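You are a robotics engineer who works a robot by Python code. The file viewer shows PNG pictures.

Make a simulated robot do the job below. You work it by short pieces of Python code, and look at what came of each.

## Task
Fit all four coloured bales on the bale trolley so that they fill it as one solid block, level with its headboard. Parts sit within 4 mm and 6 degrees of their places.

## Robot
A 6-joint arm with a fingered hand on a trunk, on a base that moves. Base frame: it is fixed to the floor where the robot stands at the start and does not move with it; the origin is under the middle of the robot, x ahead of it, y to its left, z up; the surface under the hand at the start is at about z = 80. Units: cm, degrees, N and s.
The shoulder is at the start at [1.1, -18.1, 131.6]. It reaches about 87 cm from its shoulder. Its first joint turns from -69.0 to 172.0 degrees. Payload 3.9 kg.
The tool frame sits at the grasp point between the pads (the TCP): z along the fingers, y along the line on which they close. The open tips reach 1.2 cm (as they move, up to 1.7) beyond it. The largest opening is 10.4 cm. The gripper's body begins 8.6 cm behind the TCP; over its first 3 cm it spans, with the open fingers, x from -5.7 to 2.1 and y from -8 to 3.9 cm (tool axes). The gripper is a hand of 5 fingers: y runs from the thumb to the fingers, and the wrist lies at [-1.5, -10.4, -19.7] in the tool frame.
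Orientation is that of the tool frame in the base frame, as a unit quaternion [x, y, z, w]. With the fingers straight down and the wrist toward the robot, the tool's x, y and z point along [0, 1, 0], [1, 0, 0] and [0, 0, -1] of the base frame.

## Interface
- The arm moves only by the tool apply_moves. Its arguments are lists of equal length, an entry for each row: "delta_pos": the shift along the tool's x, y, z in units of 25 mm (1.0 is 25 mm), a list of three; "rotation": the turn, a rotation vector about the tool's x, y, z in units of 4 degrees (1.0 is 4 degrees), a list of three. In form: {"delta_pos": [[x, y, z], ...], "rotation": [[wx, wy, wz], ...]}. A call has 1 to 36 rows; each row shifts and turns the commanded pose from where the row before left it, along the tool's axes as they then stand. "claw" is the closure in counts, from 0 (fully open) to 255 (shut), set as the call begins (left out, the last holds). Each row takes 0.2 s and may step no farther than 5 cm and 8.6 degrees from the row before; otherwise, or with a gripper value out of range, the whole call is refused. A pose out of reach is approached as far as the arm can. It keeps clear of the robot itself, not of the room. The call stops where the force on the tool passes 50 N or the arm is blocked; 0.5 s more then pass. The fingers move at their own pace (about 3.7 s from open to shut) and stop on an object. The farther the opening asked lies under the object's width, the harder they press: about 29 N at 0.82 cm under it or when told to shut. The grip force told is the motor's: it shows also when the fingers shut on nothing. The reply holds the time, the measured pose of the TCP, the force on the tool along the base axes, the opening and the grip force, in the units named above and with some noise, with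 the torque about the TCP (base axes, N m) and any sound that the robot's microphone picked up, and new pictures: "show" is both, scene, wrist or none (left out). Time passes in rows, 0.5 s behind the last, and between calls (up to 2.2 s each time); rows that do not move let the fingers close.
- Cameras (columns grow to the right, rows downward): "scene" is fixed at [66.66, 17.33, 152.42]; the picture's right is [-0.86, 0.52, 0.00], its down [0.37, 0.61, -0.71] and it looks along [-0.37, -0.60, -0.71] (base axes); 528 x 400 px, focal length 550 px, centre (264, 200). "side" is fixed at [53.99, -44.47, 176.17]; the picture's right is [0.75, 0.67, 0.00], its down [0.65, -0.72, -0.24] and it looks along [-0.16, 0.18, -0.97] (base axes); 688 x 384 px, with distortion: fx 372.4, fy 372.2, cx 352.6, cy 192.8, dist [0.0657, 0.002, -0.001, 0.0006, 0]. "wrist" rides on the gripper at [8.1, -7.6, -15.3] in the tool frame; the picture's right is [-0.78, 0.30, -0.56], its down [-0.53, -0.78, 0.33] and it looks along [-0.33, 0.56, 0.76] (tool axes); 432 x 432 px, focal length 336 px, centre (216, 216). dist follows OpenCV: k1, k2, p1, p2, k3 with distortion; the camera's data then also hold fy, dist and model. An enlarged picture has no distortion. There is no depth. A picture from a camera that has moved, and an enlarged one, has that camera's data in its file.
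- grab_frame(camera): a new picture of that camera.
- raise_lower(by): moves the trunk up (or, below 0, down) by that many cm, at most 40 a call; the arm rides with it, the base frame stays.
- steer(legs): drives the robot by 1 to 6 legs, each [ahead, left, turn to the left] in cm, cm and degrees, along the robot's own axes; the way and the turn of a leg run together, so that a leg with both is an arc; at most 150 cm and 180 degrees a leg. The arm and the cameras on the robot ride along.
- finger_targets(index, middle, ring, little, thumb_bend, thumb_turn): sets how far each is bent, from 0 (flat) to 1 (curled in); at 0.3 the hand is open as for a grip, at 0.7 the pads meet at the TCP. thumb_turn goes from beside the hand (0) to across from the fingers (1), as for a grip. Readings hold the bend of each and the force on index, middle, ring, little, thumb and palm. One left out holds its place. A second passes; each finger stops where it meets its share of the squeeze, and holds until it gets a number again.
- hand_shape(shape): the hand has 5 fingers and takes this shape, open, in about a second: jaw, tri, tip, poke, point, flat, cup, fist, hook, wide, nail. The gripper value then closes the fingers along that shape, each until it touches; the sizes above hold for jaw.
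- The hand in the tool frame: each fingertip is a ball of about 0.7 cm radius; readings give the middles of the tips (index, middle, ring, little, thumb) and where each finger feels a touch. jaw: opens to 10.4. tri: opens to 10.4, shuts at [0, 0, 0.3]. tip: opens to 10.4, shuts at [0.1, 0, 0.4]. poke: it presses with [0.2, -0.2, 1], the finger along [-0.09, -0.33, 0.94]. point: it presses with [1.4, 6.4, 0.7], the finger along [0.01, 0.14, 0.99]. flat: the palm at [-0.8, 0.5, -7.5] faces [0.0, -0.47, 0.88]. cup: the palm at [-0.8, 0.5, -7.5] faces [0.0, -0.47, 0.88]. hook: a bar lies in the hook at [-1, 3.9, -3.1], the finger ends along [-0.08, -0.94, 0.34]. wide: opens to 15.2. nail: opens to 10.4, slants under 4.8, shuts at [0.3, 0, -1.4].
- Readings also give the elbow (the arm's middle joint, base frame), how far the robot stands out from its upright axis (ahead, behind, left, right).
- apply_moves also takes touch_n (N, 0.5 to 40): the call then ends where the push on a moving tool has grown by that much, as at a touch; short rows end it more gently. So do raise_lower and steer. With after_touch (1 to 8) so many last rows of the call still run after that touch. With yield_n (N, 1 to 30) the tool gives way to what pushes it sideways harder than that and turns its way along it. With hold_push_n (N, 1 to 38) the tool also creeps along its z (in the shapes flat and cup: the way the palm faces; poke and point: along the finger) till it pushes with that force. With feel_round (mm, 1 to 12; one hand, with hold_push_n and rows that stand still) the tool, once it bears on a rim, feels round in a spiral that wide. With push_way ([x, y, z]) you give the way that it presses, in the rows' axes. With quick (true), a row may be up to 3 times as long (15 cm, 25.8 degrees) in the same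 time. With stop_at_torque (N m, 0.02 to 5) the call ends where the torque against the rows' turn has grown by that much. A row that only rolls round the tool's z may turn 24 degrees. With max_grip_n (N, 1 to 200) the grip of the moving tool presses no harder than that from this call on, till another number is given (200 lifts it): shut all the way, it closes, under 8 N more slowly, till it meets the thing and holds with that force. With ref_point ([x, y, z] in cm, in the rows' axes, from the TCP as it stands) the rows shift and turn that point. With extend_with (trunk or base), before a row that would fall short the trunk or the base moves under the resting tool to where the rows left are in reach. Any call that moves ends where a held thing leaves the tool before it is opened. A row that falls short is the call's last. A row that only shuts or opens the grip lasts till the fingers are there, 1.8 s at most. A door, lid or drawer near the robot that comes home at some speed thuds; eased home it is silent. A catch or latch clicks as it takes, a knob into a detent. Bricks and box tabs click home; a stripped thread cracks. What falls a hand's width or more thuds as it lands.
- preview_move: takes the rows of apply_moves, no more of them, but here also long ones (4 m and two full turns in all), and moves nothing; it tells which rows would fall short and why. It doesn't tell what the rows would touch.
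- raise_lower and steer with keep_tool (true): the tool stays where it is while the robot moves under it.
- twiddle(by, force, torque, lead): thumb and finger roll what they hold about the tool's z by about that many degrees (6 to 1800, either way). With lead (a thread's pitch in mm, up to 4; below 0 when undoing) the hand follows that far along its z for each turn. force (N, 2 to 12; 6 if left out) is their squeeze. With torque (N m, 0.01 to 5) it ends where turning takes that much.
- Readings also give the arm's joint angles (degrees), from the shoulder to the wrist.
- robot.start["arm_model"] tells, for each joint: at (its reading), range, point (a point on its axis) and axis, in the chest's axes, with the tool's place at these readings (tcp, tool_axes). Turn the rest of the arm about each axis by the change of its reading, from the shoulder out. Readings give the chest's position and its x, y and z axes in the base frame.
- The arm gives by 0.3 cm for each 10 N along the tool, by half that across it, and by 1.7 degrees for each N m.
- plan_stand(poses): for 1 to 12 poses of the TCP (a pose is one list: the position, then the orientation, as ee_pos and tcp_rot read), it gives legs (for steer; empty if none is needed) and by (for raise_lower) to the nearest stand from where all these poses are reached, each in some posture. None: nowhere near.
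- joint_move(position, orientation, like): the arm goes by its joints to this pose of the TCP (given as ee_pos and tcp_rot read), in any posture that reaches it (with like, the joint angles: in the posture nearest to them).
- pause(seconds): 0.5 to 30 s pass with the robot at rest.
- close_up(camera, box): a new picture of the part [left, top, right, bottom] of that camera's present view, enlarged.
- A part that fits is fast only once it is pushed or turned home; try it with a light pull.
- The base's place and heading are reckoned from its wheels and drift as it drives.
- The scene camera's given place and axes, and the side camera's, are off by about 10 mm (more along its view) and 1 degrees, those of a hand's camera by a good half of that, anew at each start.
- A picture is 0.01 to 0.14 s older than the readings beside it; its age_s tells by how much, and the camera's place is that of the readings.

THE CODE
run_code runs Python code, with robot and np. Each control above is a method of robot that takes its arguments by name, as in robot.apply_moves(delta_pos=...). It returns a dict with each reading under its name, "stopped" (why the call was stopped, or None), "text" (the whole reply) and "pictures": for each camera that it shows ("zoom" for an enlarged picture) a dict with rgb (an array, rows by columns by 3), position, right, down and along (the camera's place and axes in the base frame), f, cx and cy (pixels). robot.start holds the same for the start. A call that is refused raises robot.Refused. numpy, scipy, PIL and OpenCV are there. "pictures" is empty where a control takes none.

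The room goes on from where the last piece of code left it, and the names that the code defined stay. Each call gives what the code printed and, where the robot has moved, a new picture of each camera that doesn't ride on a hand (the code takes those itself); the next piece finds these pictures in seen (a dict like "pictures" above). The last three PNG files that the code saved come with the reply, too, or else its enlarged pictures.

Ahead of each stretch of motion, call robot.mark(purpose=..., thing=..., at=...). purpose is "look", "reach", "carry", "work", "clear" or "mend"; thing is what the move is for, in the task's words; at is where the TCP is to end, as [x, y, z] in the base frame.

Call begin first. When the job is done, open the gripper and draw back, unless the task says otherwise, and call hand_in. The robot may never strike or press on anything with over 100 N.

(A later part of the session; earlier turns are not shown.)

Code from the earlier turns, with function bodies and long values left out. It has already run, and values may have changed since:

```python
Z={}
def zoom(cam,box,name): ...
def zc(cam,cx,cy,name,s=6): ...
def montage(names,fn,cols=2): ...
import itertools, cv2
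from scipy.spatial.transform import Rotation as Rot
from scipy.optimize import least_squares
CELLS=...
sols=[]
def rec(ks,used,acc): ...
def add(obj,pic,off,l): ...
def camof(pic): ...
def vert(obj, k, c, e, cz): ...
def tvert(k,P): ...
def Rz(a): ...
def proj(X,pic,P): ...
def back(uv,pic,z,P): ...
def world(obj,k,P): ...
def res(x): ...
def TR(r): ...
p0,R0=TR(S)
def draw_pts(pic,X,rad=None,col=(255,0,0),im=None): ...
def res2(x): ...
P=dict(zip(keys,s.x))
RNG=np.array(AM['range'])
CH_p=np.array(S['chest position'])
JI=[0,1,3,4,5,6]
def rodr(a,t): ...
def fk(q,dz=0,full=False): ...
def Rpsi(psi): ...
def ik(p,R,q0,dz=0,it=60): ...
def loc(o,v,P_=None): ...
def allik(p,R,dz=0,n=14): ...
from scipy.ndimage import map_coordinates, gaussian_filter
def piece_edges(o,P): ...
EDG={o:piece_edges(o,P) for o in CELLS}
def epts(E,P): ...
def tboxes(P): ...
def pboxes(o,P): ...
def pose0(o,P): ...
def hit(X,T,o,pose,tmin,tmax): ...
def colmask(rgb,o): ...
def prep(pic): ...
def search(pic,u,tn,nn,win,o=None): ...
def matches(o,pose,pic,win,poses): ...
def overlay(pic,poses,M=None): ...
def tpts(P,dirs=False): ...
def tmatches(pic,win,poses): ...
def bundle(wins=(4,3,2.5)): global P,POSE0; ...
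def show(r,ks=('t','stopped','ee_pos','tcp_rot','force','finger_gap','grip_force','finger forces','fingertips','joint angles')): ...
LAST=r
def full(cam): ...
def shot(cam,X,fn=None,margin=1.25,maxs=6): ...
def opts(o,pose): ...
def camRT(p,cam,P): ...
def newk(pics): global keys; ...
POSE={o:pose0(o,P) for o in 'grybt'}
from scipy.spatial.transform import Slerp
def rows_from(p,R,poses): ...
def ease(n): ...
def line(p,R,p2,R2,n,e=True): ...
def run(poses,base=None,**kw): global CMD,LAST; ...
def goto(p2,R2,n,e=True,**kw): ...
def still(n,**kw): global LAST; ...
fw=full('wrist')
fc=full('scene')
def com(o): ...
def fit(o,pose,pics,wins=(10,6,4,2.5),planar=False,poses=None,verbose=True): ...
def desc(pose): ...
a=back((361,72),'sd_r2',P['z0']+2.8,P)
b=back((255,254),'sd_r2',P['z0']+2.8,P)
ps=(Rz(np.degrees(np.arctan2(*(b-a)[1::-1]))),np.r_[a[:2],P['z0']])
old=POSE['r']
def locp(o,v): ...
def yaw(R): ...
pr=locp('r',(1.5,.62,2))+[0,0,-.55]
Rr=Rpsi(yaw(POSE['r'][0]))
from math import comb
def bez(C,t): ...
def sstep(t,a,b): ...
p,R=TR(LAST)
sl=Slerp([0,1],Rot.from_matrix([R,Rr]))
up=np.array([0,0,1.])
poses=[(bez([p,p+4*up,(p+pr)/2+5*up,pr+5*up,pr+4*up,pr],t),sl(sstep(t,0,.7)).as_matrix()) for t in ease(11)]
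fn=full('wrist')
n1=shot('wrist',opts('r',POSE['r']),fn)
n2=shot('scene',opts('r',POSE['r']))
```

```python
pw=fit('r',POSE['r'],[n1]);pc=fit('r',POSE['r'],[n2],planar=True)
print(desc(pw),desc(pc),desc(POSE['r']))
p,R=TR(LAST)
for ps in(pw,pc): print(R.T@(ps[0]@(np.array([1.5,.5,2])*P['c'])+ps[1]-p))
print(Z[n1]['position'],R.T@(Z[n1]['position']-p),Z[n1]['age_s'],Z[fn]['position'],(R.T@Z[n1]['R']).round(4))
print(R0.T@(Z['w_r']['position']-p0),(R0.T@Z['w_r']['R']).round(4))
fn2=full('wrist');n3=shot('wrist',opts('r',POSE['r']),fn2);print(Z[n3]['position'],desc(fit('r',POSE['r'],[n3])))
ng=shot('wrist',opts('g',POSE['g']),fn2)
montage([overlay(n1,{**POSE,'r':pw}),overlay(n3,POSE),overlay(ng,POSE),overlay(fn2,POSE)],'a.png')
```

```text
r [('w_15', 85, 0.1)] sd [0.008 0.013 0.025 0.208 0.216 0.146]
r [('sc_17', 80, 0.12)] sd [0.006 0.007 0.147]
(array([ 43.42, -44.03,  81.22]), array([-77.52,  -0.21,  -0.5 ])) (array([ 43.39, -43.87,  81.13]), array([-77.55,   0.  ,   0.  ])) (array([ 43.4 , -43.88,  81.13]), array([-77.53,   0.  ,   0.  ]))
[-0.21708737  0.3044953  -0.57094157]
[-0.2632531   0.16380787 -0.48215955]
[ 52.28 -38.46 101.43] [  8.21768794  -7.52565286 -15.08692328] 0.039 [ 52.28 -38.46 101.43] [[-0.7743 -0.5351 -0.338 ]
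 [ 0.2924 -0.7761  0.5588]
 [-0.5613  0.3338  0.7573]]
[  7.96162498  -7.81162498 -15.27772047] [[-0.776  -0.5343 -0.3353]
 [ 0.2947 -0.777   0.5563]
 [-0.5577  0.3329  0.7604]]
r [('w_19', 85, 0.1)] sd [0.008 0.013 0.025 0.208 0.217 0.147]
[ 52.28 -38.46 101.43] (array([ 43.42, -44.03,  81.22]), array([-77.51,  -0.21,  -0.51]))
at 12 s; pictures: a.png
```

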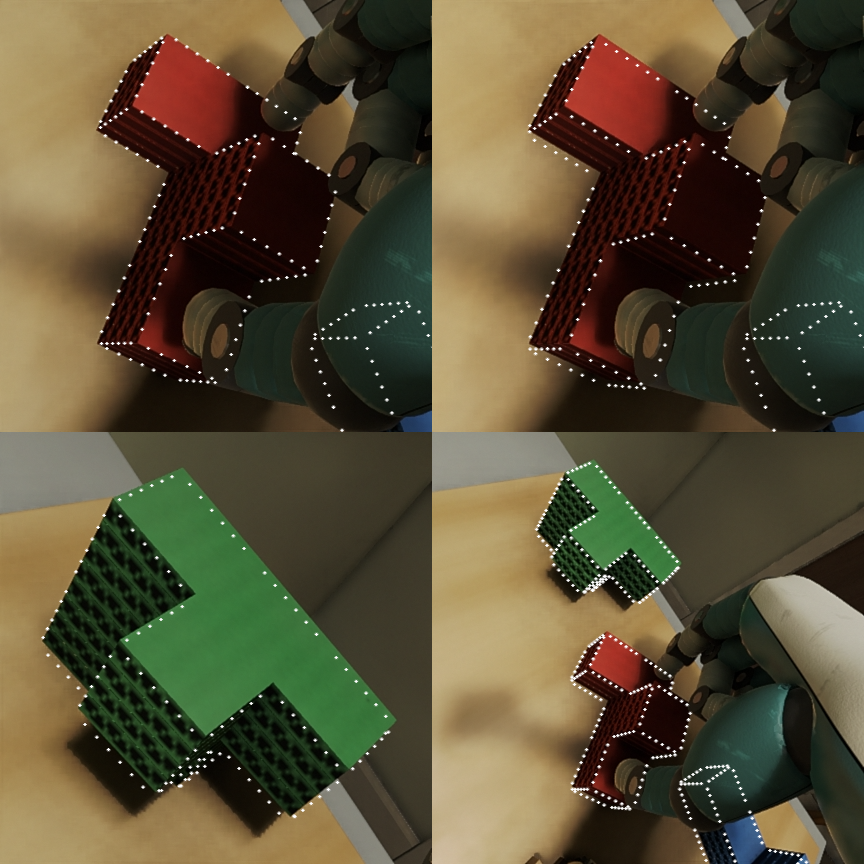

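```python
def H(p,R):
    M=np.eye(4);M[:3,:3]=R;M[:3,3]=p;return M
def Hq(p,q): return H(p,Rot.from_quat(q).as_matrix())
inv=np.linalg.inv
c1=H([52.33619872,-40.04949554,98.84343648],Rpsi(-75.360));m1=Hq([52.41,-40.0,98.86],[0.992,0.129,-0.002,0.001])
t2=H(loc('r',(1.5,.62,2))+[0,0,-.15],Rpsi(P['ra']));c2=c1@inv(m1)@t2;m2=Hq([52.28,-40.27,86.51],[0.992,0.125,0.0,0.001])
t3=H(pr,Rr);c3=c2@inv(m2)@t3;m3=H(*TR(LAST))
def Hc(n):
    camRT(Z[n],'wrist',P);return H(Z[n]['position'],Z[n]['R'])
print([n for n in Z if n.startswith('w_')])
ref=(inv(c1)@Hc('w_2'))[:3,:3]
for c,m,n in((H(p0,R0),H(p0,R0),'w_r'),(c1,m1,'w_2'),(c2,m2,fw,),(c3,m3,n1)):
    for a in(c,m):
        X=inv(a)@Hc(n);print(n,X[:3,3].round(2),Rot.from_matrix(X[:3,:3]@ref.T).as_rotvec(degrees=True).round(2))
Z['w_gB']=dict(Z[fw]);
```

```text
['w_y', 'w_r', 'w_t', 'w_t1', 'w_t2', 'w_t3', 'w_t4', 'w_f0', 'w_th0', 'w_F1', 'w_2', 'w_3', 'w_4', 'w_F7', 'w_8', 'w_F12', 'w_F14', 'w_15', 'w_F18', 'w_19', 'w_20']
w_r [  7.96  -7.81 -15.28] [-0.01  0.15  0.17]
w_r [  7.96  -7.81 -15.28] [-0.01  0.15  0.17]
w_2 [  8.01  -7.66 -15.17] [0. 0. 0.]
w_2 [  7.89  -7.59 -15.19] [0.08 0.24 0.18]
w_F12 [  8.18  -7.61 -15.16] [ 0.06  0.11 -0.04]
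w_F12 [  8.18  -7.67 -15.29] [0.26 0.37 0.03]
w_15 [  8.11  -7.5  -15.17] [ 0.15 -0.22 -0.03]
w_15 [  8.22  -7.53 -15.09] [-0.21 -0.04  0.19]
at 12 s; pictures: none, as the robot has not moved
```

```python
CMD=(c3[:3,3],c3[:3,:3])
def run(poses,base=None,**kw):
    global LAST,CMD
    p,R=base or CMD
    dp,dr=rows_from(p,R,poses)
    LAST=robot.apply_moves(delta_pos=dp,rotation=dr,**kw);CMD=poses[-1]
    p,R=TR(LAST);show(LAST)
    known=('t:','ee_pos','tcp_rot','force:','finger','grip_force','shape','bend','joint','elbow','trunk','robot x','stands','chest')
    print('  err',(p-CMD[0]).round(2),Rot.from_matrix(R@CMD[1].T).as_rotvec(degrees=True).round(2),[l for l in LAST['text'].split('\n') if not l.startswith(known)])
    if LAST['stopped']:CMD=(p,CMD[1])
    return LAST
def goto(p2,R2,n,e=True,**kw): return run(line(*CMD,np.array(p2,float),R2,n,e),**kw)
q=CMD[0]+CMD[1]@[0,.12,0]
run([(q,CMD[1])]*7,claw=255,max_grip_n=10)
def look(o,pose,cams=('wrist','scene','side')):
    return [shot(c,opts(o,pose)) for c in cams]
ns=look('r',POSE['r'],('wrist','scene'))
for n in ns:print(desc(fit('r',POSE['r'],[n],wins=(16,10,6,4,2.5))))
montage([overlay(n,POSE) for n in ns],'a.png')
```

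```text
{'t': 14.0, 'stopped': None, 'ee_pos': [45.98, -47.67, 86.19], 'tcp_rot': [0.994, 0.11, 0.0, -0.005], 'force': [0.0, 0.2, -0.3], 'finger_gap': 2.31, 'grip_force': 9.6, 'finger forces': [8.3, 0.0, 0.0, 0.1, 8.4, 0.0], 'fingertips': [[0.03, 1.92, 0.42], [-0.9, -0.43, -5.2], [-2.43, -0.72, -6.02], [-3.58, -0.7, -6.58], [0.02, -1.79, 0.31]], 'joint angles': [16.3, 20.1, 0.0, 78.8, -15.8, -84.7, 73.5]}
  err [-0.07 -0.09 -0.01] [0.31 0.26 0.22] ['mean force: [0.16, -0.07, 0.04]', 'torque: [0.01, 0.0, -0.02]', 'touch: [[0.02, 1.52, 0.45], -, -, -, [-0.01, -1.15, 0.3]]']
r [('w_22', 93, 0.12)] sd [0.008 0.011 0.022 0.196 0.203 0.137]
(array([ 43.39, -43.99,  81.43]), array([-77.32,   0.63,  -0.3 ]))
r [('sc_24', 83, 0.12)] sd [0.036 0.123 0.129 0.205 0.221 0.201]
(array([ 43.41, -43.94,  81.31]), array([-77.51,   0.72,  -0.11]))
at 14 s; pictures: scene, side, a.png
```

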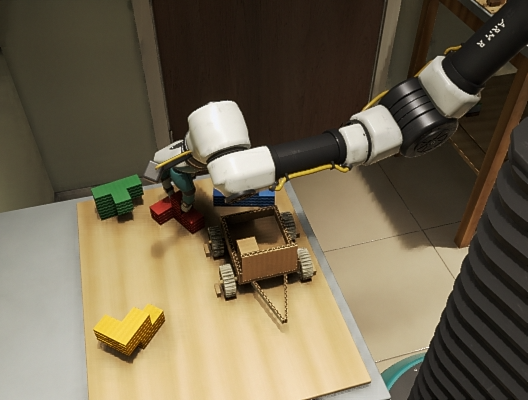

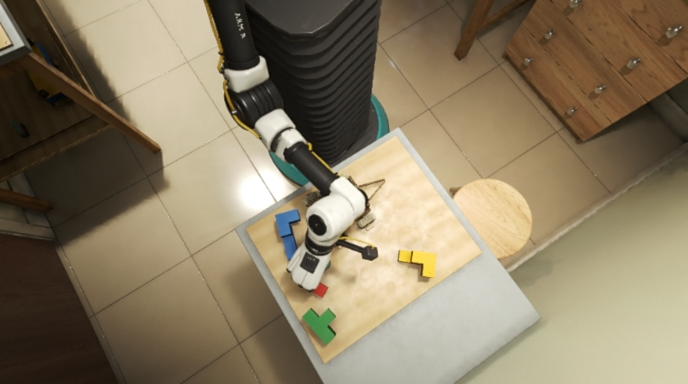

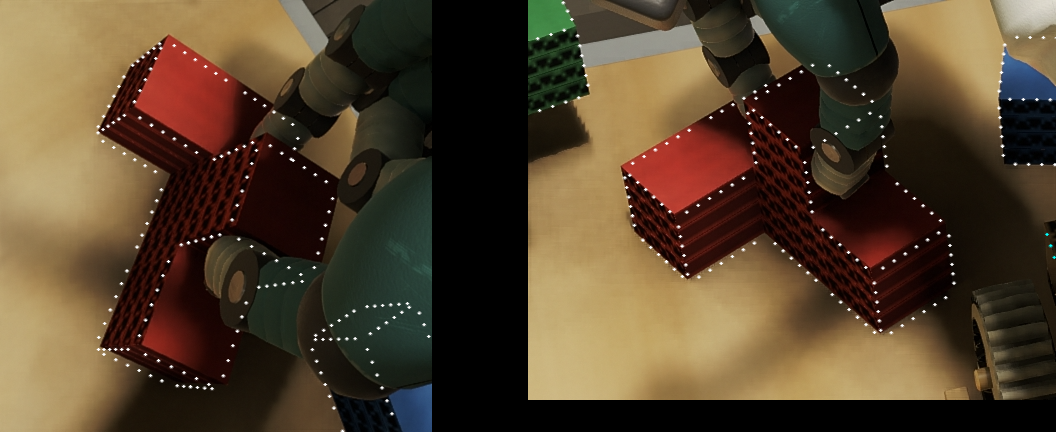

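```python
def target(o,off=(0,0,0)):
    _,m,t=dict(sols[0])[o];Rt,tt=POSE['t']
    org=(np.array(t)+.5-m@[.5,.5,.5]-[1.5,2,0])*P['c']+[0,0,P['hf']]+np.array(off)
    return Rt@m,Rt@org+tt
def tcp_for(piece_now,piece_goal,tcp=None):
    tcp=tcp or CMD
    M=H(piece_goal[1],piece_goal[0])@inv(H(piece_now[1],piece_now[0]))@H(*tcp);return M[:3,3],M[:3,:3]
def piece_at(piece_now,tcp_now,tcp_new):
    M=H(*tcp_new)@inv(H(*tcp_now))@H(piece_now[1],piece_now[0]);return M[:3,:3],M[:3,3]
def bdist(X,o,pose):
    a=(X-pose[1])@pose[0];B=pboxes(o,P) if o!='t' else tboxes(P)+[([-7.5,-7,0],[7.5,7,4.1])]
    return min(np.linalg.norm(np.maximum(np.maximum(np.array(lo)-a,a-np.array(hi)),0),axis=1).min() for lo,hi in B)
def check(poses,o=None):
    q=np.array(LAST['joint angles']);out=[];worst=1e9
    for ps in poses:
        q,ok=ik(*ps,q,LAST['chest position'][2]-CH_p[2]);mg=np.minimum(q-RNG[:,0],RNG[:,1]-q)[JI].min();worst=min(worst,mg if ok else -1)
        X=opts(o,piece_at(POSE[o],CMD,ps)) if o else np.array(LAST['fingertips'])@ps[1].T+ps[0]
        out.append(round(min(bdist(X,k,POSE[k]) for k in POSE if k!=o),1))
    dp,dr=rows_from(*CMD,poses)
    print('clear',out,'joint margin',round(worst),'end',q.round(),'max step',round(np.linalg.norm(dp,axis=1).max()*2.5,1),round(np.linalg.norm(dr,axis=1).max()*4,1))
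    pv=robot.preview_move(delta_pos=dp,rotation=dr);print(pv['text'][:300]);return out,worst
def trap(t,a,b,r=.25):
    t=np.clip((t-a)/(b-a),0,1);v=1/(1-r)
    return v*t*t/(2*r) if t<r else (1-v*(1-t)**2/(2*r) if t>1-r else v*(t-r/2))
def arc(goal,ztop,n,lift=(0,.35),mv=(.12,1),rot=(.12,1),down=(.75,1)):
    p,R=CMD;p2,R2=goal;sl=Slerp([0,1],Rot.from_matrix([R,R2]));out=[]
    for t in np.arange(1,n+1)/n:
        x=p+(p2-p)*sstep(t,*mv);x[2]=p[2]+(ztop-p[2])*sstep(t,*lift)+(p2[2]-ztop)*sstep(t,*down)
        out.append((x,sl(min(1,trap(t,*rot))).as_matrix()))
    return out
POSE['r']=fit('r',POSE['r'],[ns[1]],wins=(12,6,4,2.5))
goal=tcp_for(POSE['r'],target('r',(-.3,-.3,6.6)))
poses=arc(goal,goal[0][2]+.8,30)
cl,w=check(poses,'r')
if min(cl)>.7 and w>3:
    robot.mark(purpose='carry',thing='red bale',at=tcp_for(POSE['r'],target('r'))[0].round(1).tolist())
    c0=CMD;run(poses);POSE['r']=piece_at(POSE['r'],c0,CMD)
    ns=look('r',POSE['r'])
    montage([overlay(n,POSE) for n in ns],'a.png')
```

```text
r [('sc_24', 83, 0.12)] sd [0.036 0.123 0.129 0.205 0.221 0.201]
clear [np.float64(2.4), np.float64(2.4), np.float64(2.4), np.float64(2.4), np.float64(2.7), np.float64(3.5), np.float64(4.5), np.float64(5.1), np.float64(5.7), np.float64(5.9), np.float64(5.8), np.float64(5.7), np.float64(5.7), np.float64(5.7), np.float64(5.6), np.float64(5.6), np.float64(5.0), np.float64(3.8), np.float64(2.6), np.float64(2.0), np.float64(1.8), np.float64(1.8), np.float64(1.8), np.float64(1.7), np.float64(1.6), np.float64(1.4), np.float64(1.3), np.float64(1.1), np.float64(1.1), np.float64(1.0)] joint margin 19 end [  7.  51.   0. 111.  86. -88. -53.] max step 1.7 7.7
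every row is in reach
fingertips at the last pose, as now bent (base frame): [[39.2, -29.7, 96.5], [39.5, -32.2, 102.0], [41.0, -32.9, 102.8], [42.1, -33.2, 103.4], [38.3, -33.2, 96.5]]
{'t': 21.0, 'stopped': None, 'ee_pos': [38.75, -31.45, 96.94], 'tcp_rot': [0.127, 0.992, 0.004, -0.003], 'force': [0.8, 0.9, 0.2], 'finger_gap': 2.45, 'grip_force': 9.5, 'finger forces': [9.0, 0.0, 0.0, 0.1, 9.0, 0.0], 'fingertips': [[0.03, 1.92, 0.42], [-0.92, -0.34, -5.84], [-2.55, -0.54, -6.46], [-3.68, -0.57, -7.03], [0.02, -1.79, 0.31]], 'joint angles': [7.0, 50.3, 0.0, 111.9, 85.3, -88.4, -52.2]}
  err [0.   0.03 0.06] [-0.09  0.06  0.16] ['torque: [-0.03, 0.02, 0.03]', 'touch: [[0.0, 1.45, 0.37], -, -, -, [0.07, -1.11, 0.34]]']
at 21 s; pictures: scene, side, a.png
```

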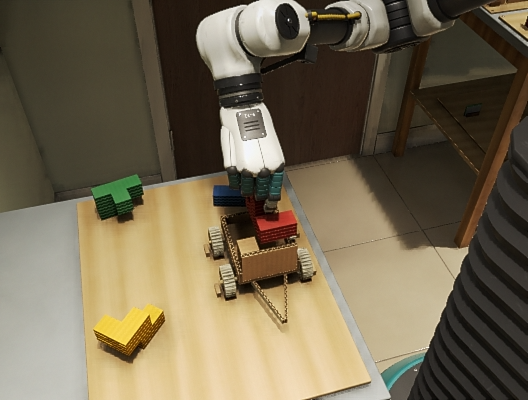

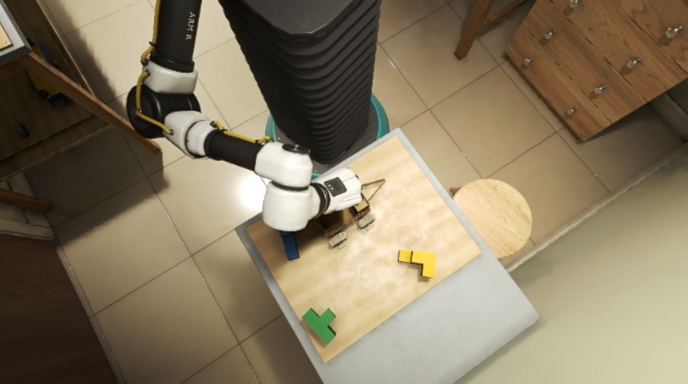

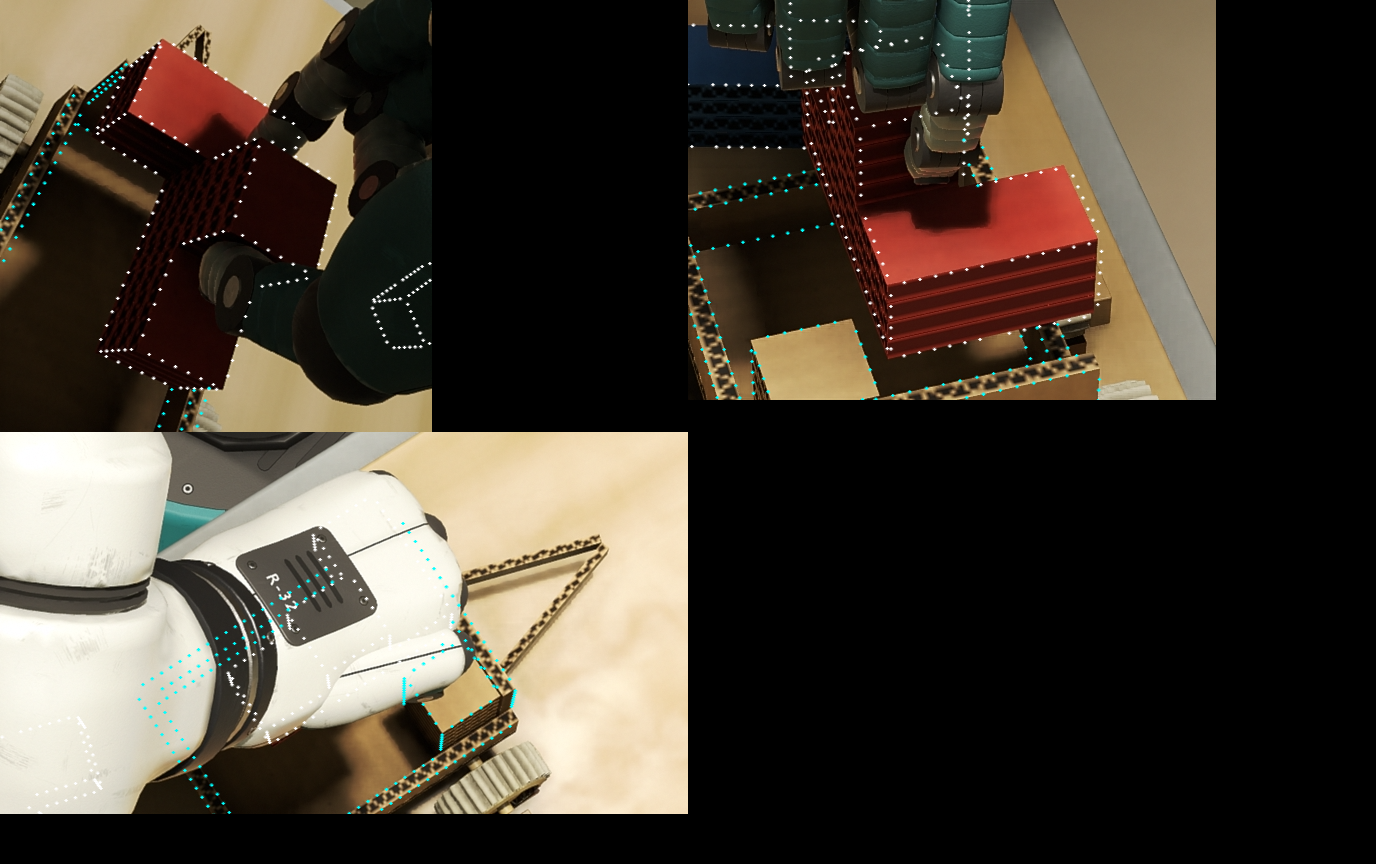

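```python
def measure(o,extra=(),wins=(14,10,6,4,2.5,2.5),side=False,fit_only=False):
    fw=full('wrist');fc=full('scene')
    wp=shot('wrist',opts(o,POSE[o]),fw);sp=shot('scene',opts(o,POSE[o]),fc)
    st=[('t',wp),('t',shot('wrist',opts('t',POSE['t']),fw,margin=1.1))]+[(k,shot('wrist',opts(k,POSE[k]),fw)) for k in extra]
    st=[s for s in st if s[1]];pp=[wp,sp]+([shot('side',opts(o,POSE[o]))] if side else [])
    wn={wp}|{s[1] for s in st};cm=com(o);pose=POSE[o];d=np.zeros(6)
    def ap(pose,x):
        R,t=pose;R2=Rot.from_rotvec(np.radians(x[3:6])).as_matrix()@R
        return R2,t+R@cm-R2@cm+x[:3]
    for win in wins:
        for n in wn:Z[n]['d']=d
        ps={**POSE,o:pose}
        MM=[(o,n,matches(o,pose,n,win,ps)) for n in pp]+[(k,n,tmatches(n,win*.7,ps) if k=='t' else matches(k,POSE[k],n,win,ps)) for k,n in st]
        def f(x,sep=False):
            for n in wn:Z[n]['d']=x[6:]
            r=[((proj(opts(k,ap(pose,x) if k==o else POSE[k])[idx],n,P)-u)*nn).sum(1) for k,n,(idx,u,nn) in MM]
            return r if sep else np.concatenate(r+[x[:6]*.05]+[x[6:]/[.08,.08,.08,.15,.15,.15]*.25]*8)
        s=least_squares(f,np.r_[np.zeros(6),d],loss='cauchy',f_scale=max(.6,win/4))
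        rr=f(s.x,True);pose=ap(pose,s.x);d=s.x[6:]
    print([(k,n,len(r),round(float(np.median(np.abs(r))),2) if len(r) else None) for (k,n,_),r in zip(MM,rr)],'cam',d.round(2),'sd',np.sqrt(np.diag(np.linalg.pinv(s.jac.T@s.jac)))[:6].round(3))
    POSE[o]=pose;report(o)
    montage([overlay(n,POSE) for n in pp+[s[1] for s in st[1:]]],'a.png')
def report(o):
    Rg,tg=target(o);R,t=POSE[o];cm=com(o);Rt=POSE['t'][0]
    print(o,'offset (trolley axes)',(Rt.T@(R@cm+t-Rg@cm-tg)).round(3),'rot',(Rt.T@Rot.from_matrix(R@Rg.T).as_rotvec(degrees=True)).round(2))
measure('r',extra=('y',))
```

```text
[('r', 'w_33', 75, 0.18), ('r', 'sc_34', 81, 0.26), ('t', 'w_33', 47, 0.36), ('t', 'w_35', 120, 0.37), ('y', 'w_36', 0, None)] cam [ 0.12  0.08  0.05 -0.01  0.02 -0.03] sd [0.01  0.014 0.021 0.148 0.138 0.096]
r offset (trolley axes) [-0.177 -0.327  6.603] rot [0.5  0.06 0.46]
at 21 s; pictures: a.png
```

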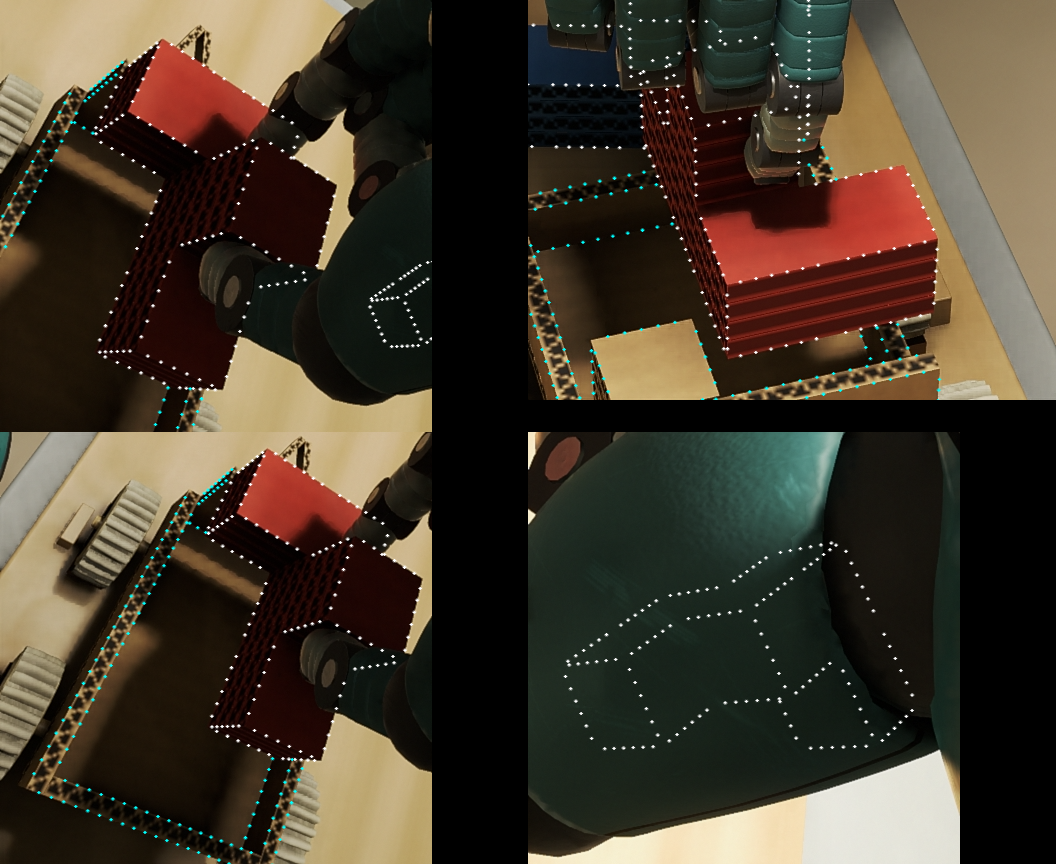

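```python
def pmove(o,offs,**kw):
    c0=CMD;pn=POSE[o];gs=[tcp_for(pn,target(o,f)) for f in offs]
    run(gs,**kw);POSE[o]=piece_at(pn,c0,CMD)
pmove('r',[(-.2,-.33,6.3),(-.22,-.33,5.6),(-.2,-.3,4.7),(-.13,-.27,3.8),(-.06,-.22,3.0),(-.02,-.2,2.45),(0,-.2,2.2)],touch_n=5)
measure('r',wins=(10,6,4,2.5,2.5))
```

```text
{'t': 23.3, 'stopped': None, 'ee_pos': [38.83, -31.22, 92.43], 'tcp_rot': [0.132, 0.991, 0.0, -0.005], 'force': [0.5, 0.3, 0.4], 'finger_gap': 2.47, 'grip_force': 9.9, 'finger forces': [8.9, 0.0, 0.1, 0.1, 8.9, 0.1], 'fingertips': [[0.03, 1.92, 0.42], [-0.92, -0.34, -5.84], [-2.54, -0.38, -6.59], [-3.68, -0.57, -7.03], [0.1, -1.82, 0.29]], 'joint angles': [5.9, 43.8, 0.0, 107.7, 78.6, -89.3, -56.8]}
  err [-0.12  0.16 -0.05] [-0.01  0.28  0.04] ['torque: [0.0, -0.01, -0.02]', 'touch: [[0.2, 1.37, 0.38], -, -, -, [0.14, -1.3, 0.28]]']
[('r', 'w_39', 60, 0.32), ('r', 'sc_40', 28, 0.27), ('t', 'w_39', 90, 0.29), ('t', 'w_41', 147, 0.31)] cam [ 0.22  0.11  0.05 -0.03 -0.13  0.08] sd [0.008 0.011 0.018 0.269 0.303 0.16 ]
r offset (trolley axes) [-0.121 -0.158  2.218] rot [-0.18  0.63 -1.28]
at 23 s; pictures: scene, side, a.png
```

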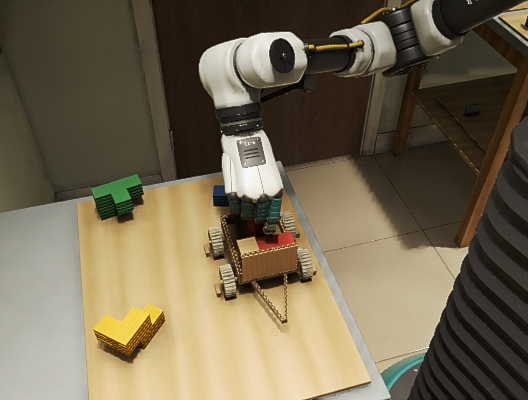

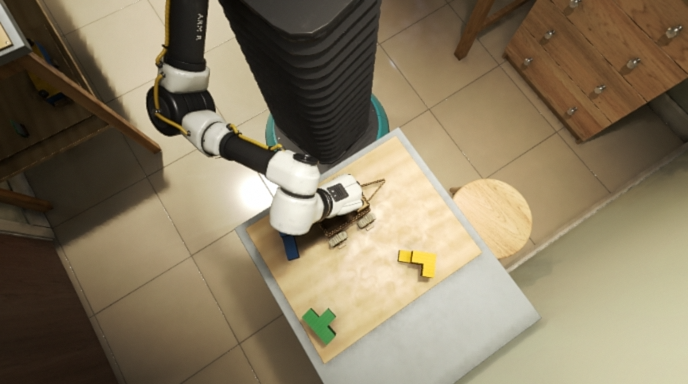

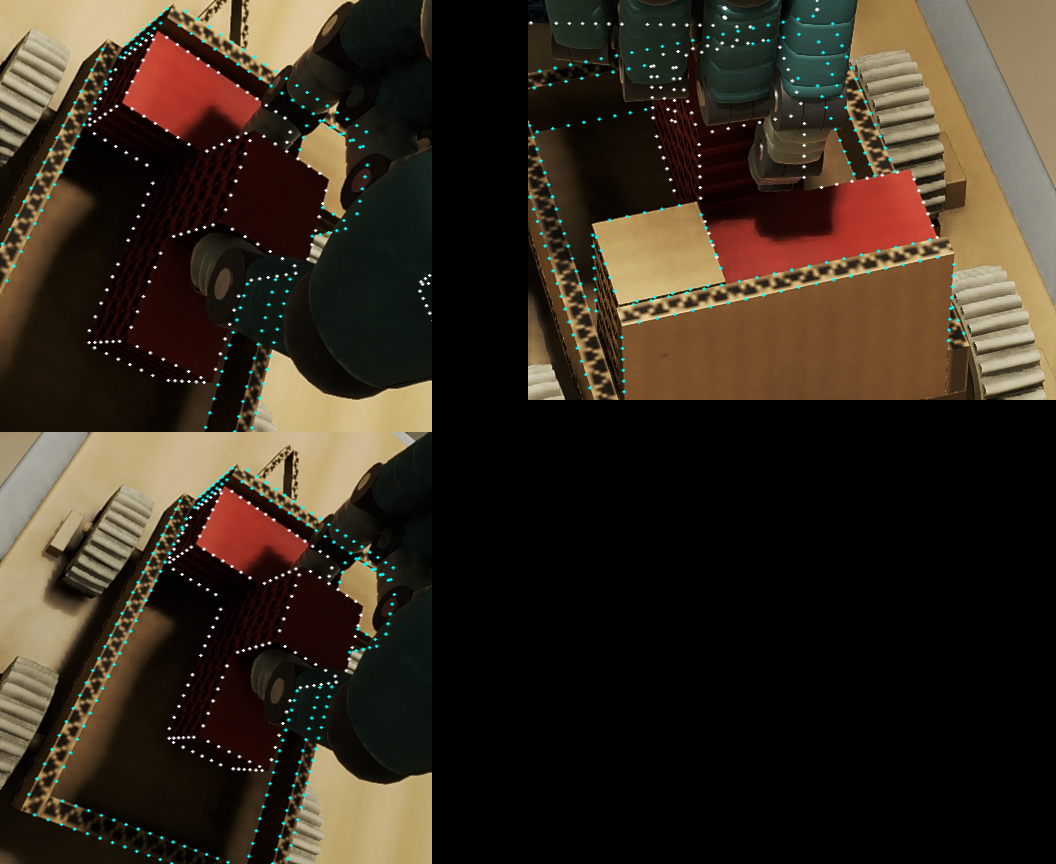

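```python
def inhand(o,n,guess):
    Rc,T=camRT(Z[n],'wrist',P);M=H(T,Rc)@guess
    ps=fit(o,(M[:3,:3],M[:3,3]),[n],wins=(14,10,6,4,2.5),poses={o:None},verbose=False)
    return inv(H(T,Rc))@H(ps[1],ps[0])
Rc,T=camRT(Z['w_39'],'wrist',P);g0=inv(H(T,Rc))@H(POSE['r'][1],POSE['r'][0])
L_=[inhand('r',n,g0) for n in('w_15','w_22','w_33','w_39')]
gp=np.r_[np.array([1.5,.6,1.65])*2.8,1]
for M in L_:
    D=inv(L_[0])@M;print((D@gp-gp).round(3),Rot.from_matrix(D[:3,:3]).as_rotvec(degrees=True).round(2))
```

```text
[-0. -0.  0.  0.] [ 0.  0. -0.]
[ 0.052 -0.046  0.03   0.   ] [0.05 0.77 0.15]
[ 0.033 -0.025  0.039  0.   ] [-0.34  0.39  0.51]
[-0.037  0.139  0.11   0.   ] [-4.72 -1.48 -0.76]
at 23 s; pictures: none, as the robot has not moved
```

```python
def bright(im,g=.5): return (255*(im/255.)**g).astype(np.uint8)
def search(pic,u,tn,nn,win,o=None):
    F=prep(pic);H_,W=F.shape[:2]
    ss=np.arange(-win-5,win+5.01,.5);ts=np.arange(-4.5,4.6,1.5)
    Gd=u[:,None,None]+ss[None,:,None,None]*nn[:,None,None]+ts[None,None,:,None]*tn[:,None,None]-.5
    ins=(Gd[...,0].min((1,2))>0)&(Gd[...,0].max((1,2))<W-1)&(Gd[...,1].min((1,2))>0)&(Gd[...,1].max((1,2))<H_-1)
    pr=np.stack([map_coordinates(F[...,c],[Gd[...,1],Gd[...,0]],order=1,mode='nearest').mean(2) for c in range(3)],-1)
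    g=np.linalg.norm(np.gradient(np.sqrt(255*(pr+3)),axis=1),axis=2)*2
    sc=np.minimum(g,12+.2*g)*np.exp(-.5*(ss/(win*1.0))**2)*(np.abs(ss)<=win)
    pk=(g>=np.roll(g,1,1))&(g>=np.roll(g,-1,1));sc=sc*pk
    if o in CELLS:
        m=colmask(pr,o);sc=sc*np.roll(m,6,1)
    i=np.clip(sc.argmax(1),1,len(ss)-2);k=np.arange(len(u))
    a,b,c=g[k,i-1],g[k,i],g[k,i+1]
    off=ss[i]+.5*np.clip(.5*(a-c)/(a-2*b+c-1e-9),-1,1)
    return off,ins&(sc[k,i]>0)&(b>4)
L_=[inhand('r',n,g0) for n in('w_15','w_22','w_33','w_39')]
for M in L_:
    D=inv(L_[0])@M;print((D@gp-gp).round(3),Rot.from_matrix(D[:3,:3]).as_rotvec(degrees=True).round(2))
measure('r',wins=(8,6,4,2.5,2.5))
def big(im,s=2): return cv2.resize(im,None,fx=s,fy=s,interpolation=cv2.INTER_CUBIC)
wl=[n for n in Z if n.startswith('w_') and 'F' not in n][-2]
montage([big(bright(overlay(wl,POSE)))],'b.png',1)
```

```text
[0. 0. 0. 0.] [0. 0. 0.]
[ 0.057 -0.046  0.034  0.   ] [0.05 0.89 0.15]
[ 0.023 -0.025  0.043  0.   ] [-0.34  0.27  0.53]
[0.012 0.022 0.087 0.   ] [-0.08  0.51 -0.47]
[('r', 'w_44', 105, 0.5), ('r', 'sc_45', 31, 0.63), ('t', 'w_44', 106, 0.51), ('t', 'w_46', 164, 0.55)] cam [ 0.25  0.08  0.04 -0.1  -0.17  0.15] sd [0.009 0.011 0.02  0.235 0.278 0.178]
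r offset (trolley axes) [-0.112 -0.165  2.266] rot [-0.04 -0.14 -1.48]
at 23 s; pictures: a.png, b.png
```

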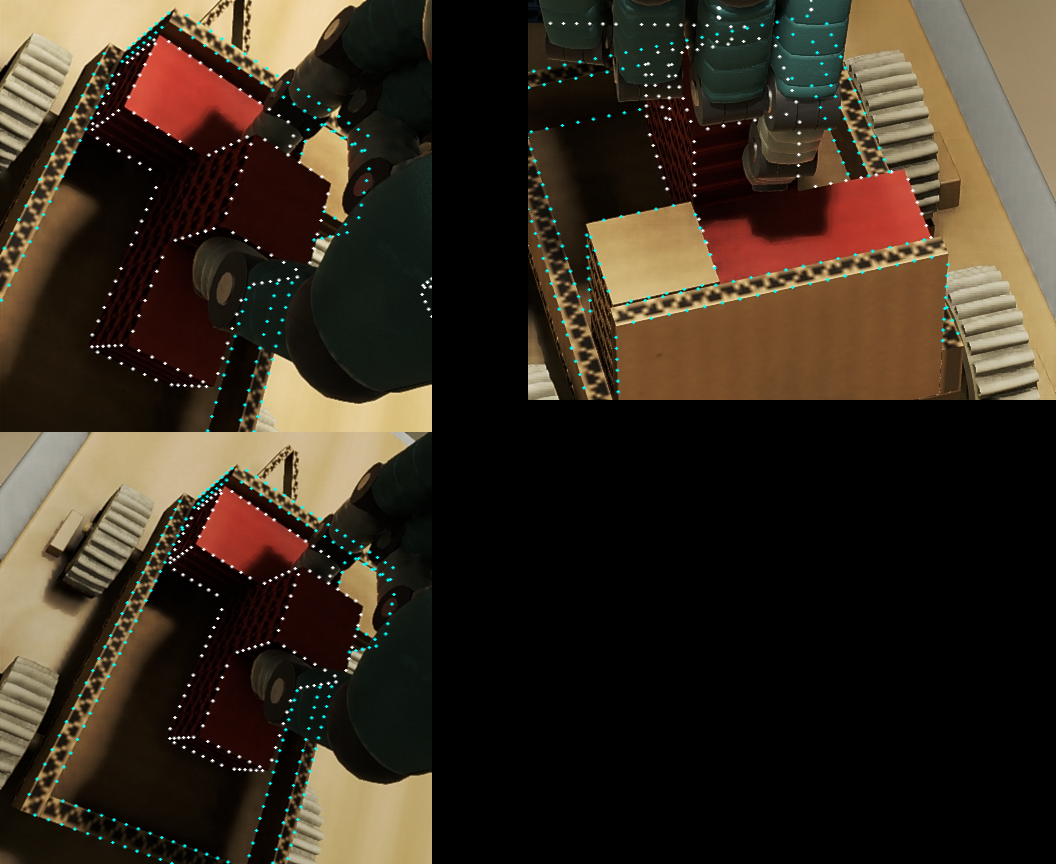

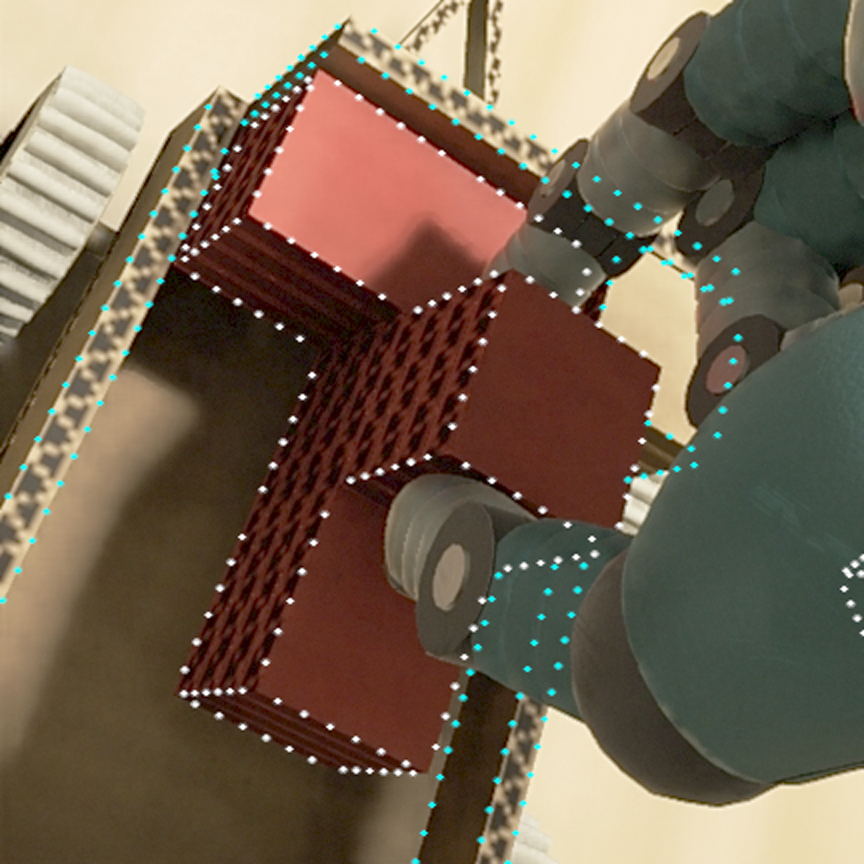

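```python
def search(pic,u,tn,nn,win,o=None):
    F=prep(pic);H_,W=F.shape[:2]
    ss=np.arange(-win-5,win+5.01,.5);ts=np.arange(-4.5,4.6,1.5)
    Gd=u[:,None,None]+ss[None,:,None,None]*nn[:,None,None]+ts[None,None,:,None]*tn[:,None,None]-.5
    ins=(Gd[...,0].min((1,2))>0)&(Gd[...,0].max((1,2))<W-1)&(Gd[...,1].min((1,2))>0)&(Gd[...,1].max((1,2))<H_-1)
    pr=np.stack([map_coordinates(F[...,c],[Gd[...,1],Gd[...,0]],order=1,mode='nearest').mean(2) for c in range(3)],-1)
    g=np.linalg.norm(np.gradient(pr,axis=1),axis=2)*2
    gs=np.linalg.norm(np.gradient(np.sqrt(255*(pr+3)),axis=1),axis=2)*2
    sc=np.minimum(gs,12+.2*gs)*np.exp(-.5*(ss/(win*1.0))**2)*(np.abs(ss)<=win)
    pk=(g>=np.roll(g,1,1))&(g>=np.roll(g,-1,1));sc=sc*pk
    if o in CELLS:
        m=colmask(pr,o);sc=sc*np.roll(m,6,1)
    i=np.clip(sc.argmax(1),1,len(ss)-2);k=np.arange(len(u))
    a,b,c=g[k,i-1],g[k,i],g[k,i+1]
    off=ss[i]+.5*np.clip(.5*(a-c)/(a-2*b+c-1e-9),-1,1)
    return off,ins&(sc[k,i]>0)&(gs[k,i]>4)
pmove('r',[(0,-.15,2.2),(.02,-.15,2.05),(.02,-.15,1.85),(.02,-.13,1.6),(.02,-.1,1.35)],touch_n=4)
measure('r',wins=(10,6,4,2.5,2.5))
```

```text
{'t': 24.6, 'stopped': None, 'ee_pos': [39.05, -31.45, 91.54], 'tcp_rot': [0.121, 0.993, 0.0, -0.006], 'force': [0.9, -1.1, -0.7], 'finger_gap': 2.47, 'grip_force': 10.1, 'finger forces': [8.9, 0.1, 0.0, 0.1, 8.8, 0.1], 'fingertips': [[0.03, 1.92, 0.42], [-0.92, -0.34, -5.84], [-2.54, -0.38, -6.59], [-3.68, -0.57, -7.03], [0.1, -1.82, 0.29]], 'joint angles': [6.7, 41.9, 0.0, 105.6, 77.5, -90.7, -59.4]}
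  err [-0.07 -0.1  -0.03] [-0.08  0.27 -0.16] ['torque: [0.0, -0.04, 0.0]', 'touch: [[0.13, 1.32, 0.42], -, -, -, [0.13, -1.29, 0.3]]']
[('r', 'w_49', 99, 0.3), ('r', 'sc_50', 25, 0.27), ('t', 'w_49', 102, 0.32), ('t', 'w_51', 158, 0.35)] cam [ 0.11  0.1   0.02 -0.11 -0.09  0.09] sd [0.007 0.009 0.012 0.184 0.182 0.132]
r offset (trolley axes) [ 0.059 -0.173  1.262] rot [-0.23  0.79  0.09]
at 25 s; pictures: scene, side, a.png
```

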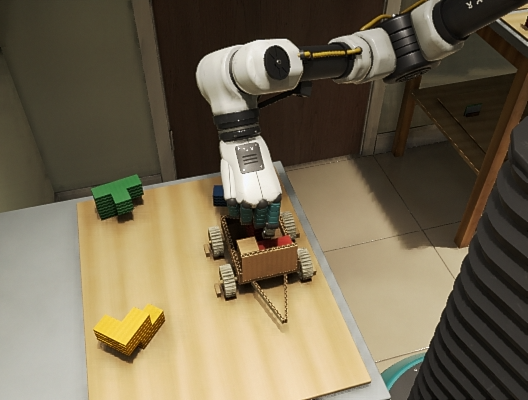

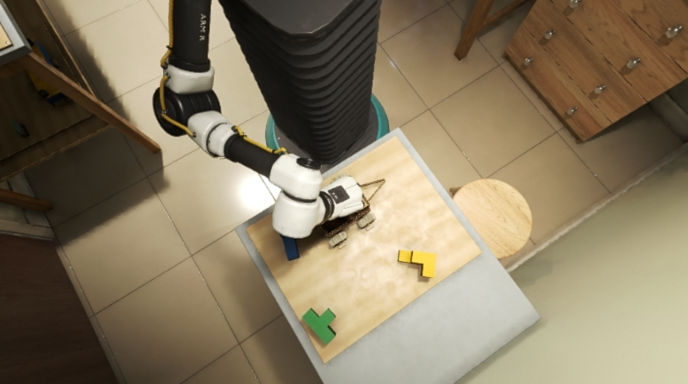

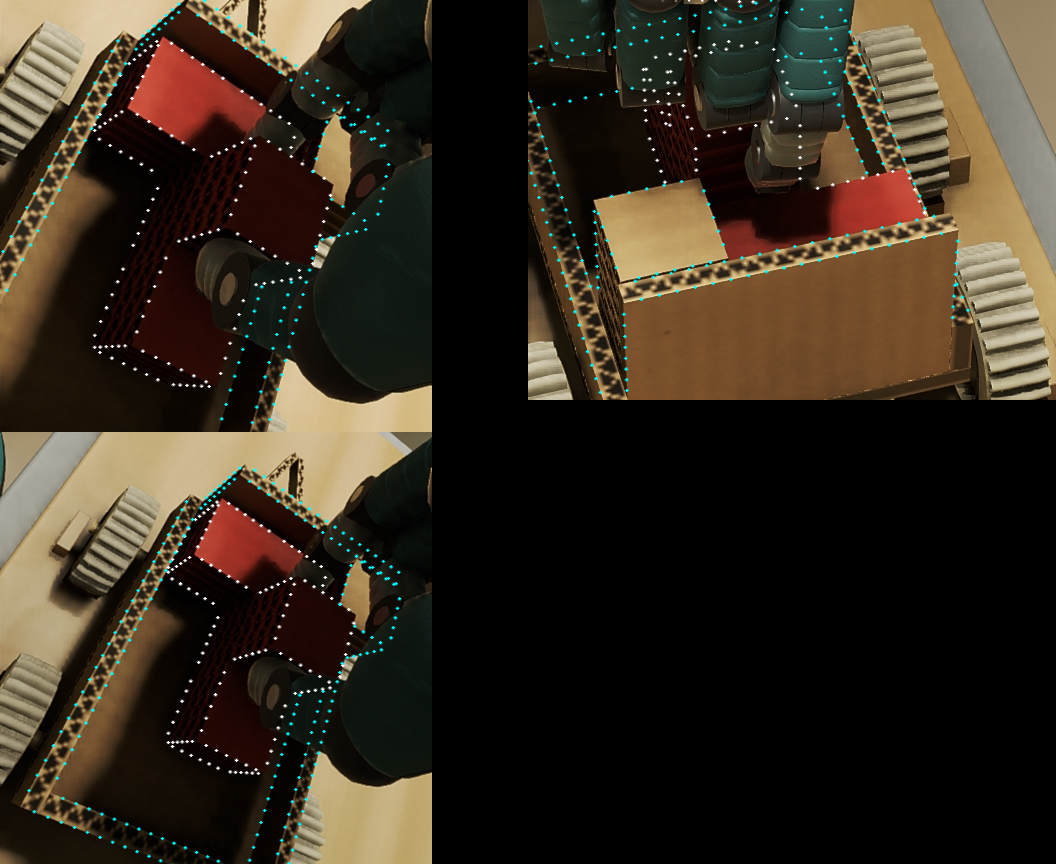

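```python
pmove('r',[(.04,-.1,1.0),(.03,-.03,.65),(.02,.03,.35),(.02,.06,.15),(.02,.06,.02),(.02,.06,-.06)],touch_n=4)
measure('r',wins=(10,6,4,2.5,2.5))
```

```text
{'t': 26.1, 'stopped': None, 'ee_pos': [39.2, -30.97, 90.28], 'tcp_rot': [0.12, 0.993, 0.003, 0.003], 'force': [-0.2, -0.5, 1.9], 'finger_gap': 2.48, 'grip_force': 10.2, 'finger forces': [8.7, 0.1, 0.0, 0.1, 9.2, 0.0], 'fingertips': [[0.03, 1.92, 0.42], [-0.92, -0.34, -5.84], [-2.54, -0.38, -6.59], [-3.68, -0.57, -7.03], [0.1, -1.82, 0.29]], 'joint angles': [5.8, 40.5, 0.0, 105.0, 75.9, -89.4, -61.2]}
  err [0.11 0.15 0.04] [0.12 0.02 0.04] ['torque: [0.01, 0.0, 0.03]', 'touch: [[0.13, 1.44, 0.47], -, -, -, [0.11, -1.24, 0.36]]']
[('r', 'w_54', 81, 0.2), ('r', 'sc_55', 16, 1.04), ('t', 'w_54', 84, 0.3), ('t', 'w_56', 139, 0.33)] cam [ 0.16  0.13  0.   -0.01 -0.06  0.18] sd [0.013 0.01  0.017 0.2   0.295 0.195]
r offset (trolley axes) [0.078 0.093 0.049] rot [-0.01 -0.82 -0.26]
at 26 s; pictures: scene, side, a.png
```

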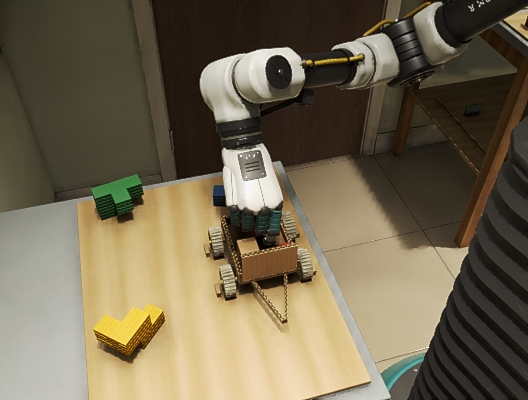

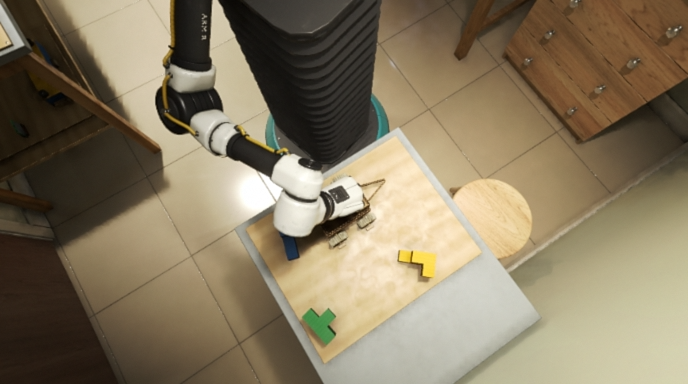

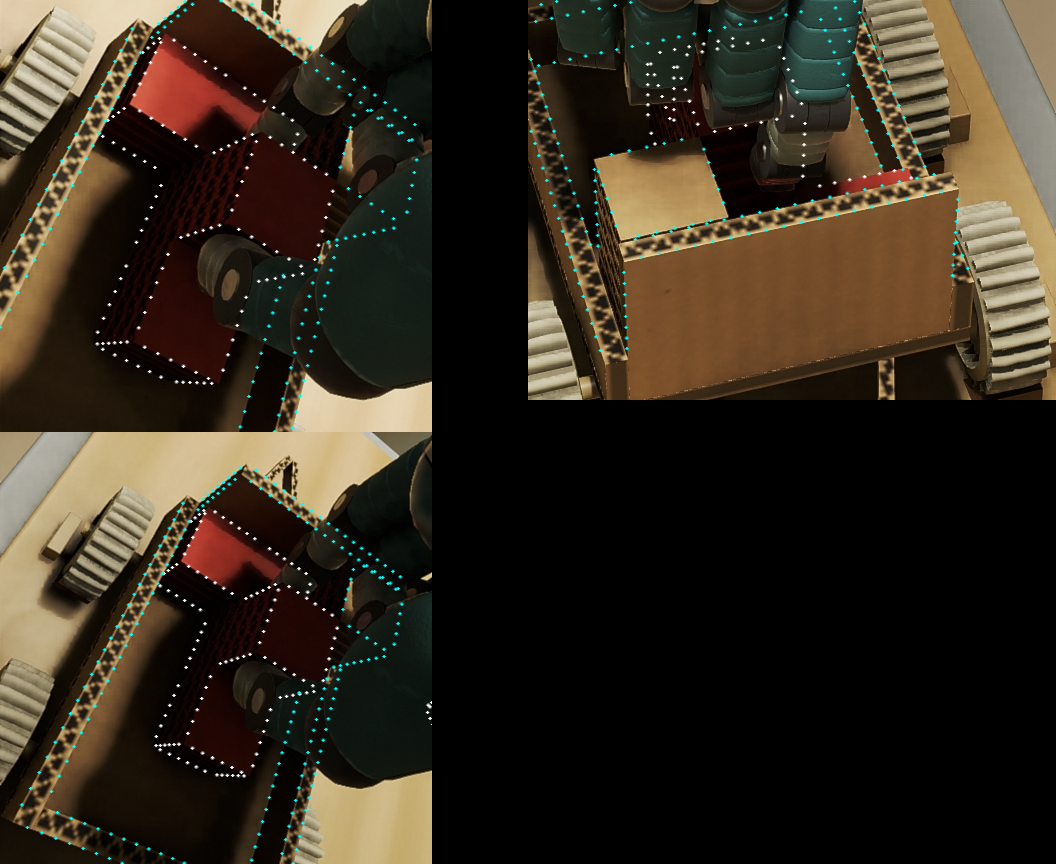

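```python
POSE['r']=target('r',(.06,.09,0))
p,R=CMD
robot.mark(purpose='clear',thing='red bale',at=(p+3*up).round(1).tolist())
run([(p,R)]*4+[(p+h*up,R) for h in(.4,1.2,2.2,3.0)],claw=165)
pb=locp('b',(2.36,.5,2))+[0,0,-.16];Rb=Rpsi(yaw(POSE['b'][0])-90)
poses=arc((pb,Rb),CMD[0][2]+.8,15,lift=(0,.3),mv=(0,.68),rot=(0,.68),down=(.42,1))
cl,w=check(poses)
if min(cl)>1.2 and w>3:
    robot.mark(purpose='reach',thing='blue bale',at=pb.round(1).tolist())
    run(poses,claw=135)
    ns=look('b',POSE['b']);nr=look('r',POSE['r'],('scene','side'))
    montage([overlay(n,POSE) for n in ns[:2]+nr],'a.png')
```

```text
{'t': 28.9, 'stopped': None, 'ee_pos': [39.02, -30.94, 93.24], 'tcp_rot': [0.12, 0.993, 0.003, 0.002], 'force': [-0.8, -0.4, -0.6], 'finger_gap': 3.93, 'grip_force': 0.1, 'finger forces': [0.1, 0.0, 0.1, 0.0, 0.0, 0.1], 'fingertips': [[0.06, 2.57, 0.32], [-0.85, -0.34, -4.69], [-2.53, -0.68, -5.52], [-3.56, -0.82, -6.14], [0.06, -2.65, 0.33]], 'joint angles': [6.3, 44.3, 0.0, 108.5, 79.6, -89.5, -57.2]}
  err [-0.07  0.18 -0.  ] [0.13 0.14 0.04] ['torque: [0.01, 0.0, 0.02]']
clear [np.float64(2.3), np.float64(2.4), np.float64(2.6), np.float64(3.2), np.float64(4.7), np.float64(6.5), np.float64(6.7), np.float64(6.3), np.float64(5.4), np.float64(4.3), np.float64(3.1), np.float64(2.1), np.float64(1.4), np.float64(1.2), np.float64(1.2)] joint margin 27 end [-14.  66.   0.  92. 102. -59. -71.] max step 2.3 2.3
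every row is in reach
fingertips at the last pose, as now bent (base frame): [[34.8, -43.4, 86.2], [34.0, -46.4, 91.3], [35.2, -47.5, 92.1], [36.1, -48.2, 92.8], [32.0, -47.9, 86.3]]
at 29 s; pictures: scene, side
```

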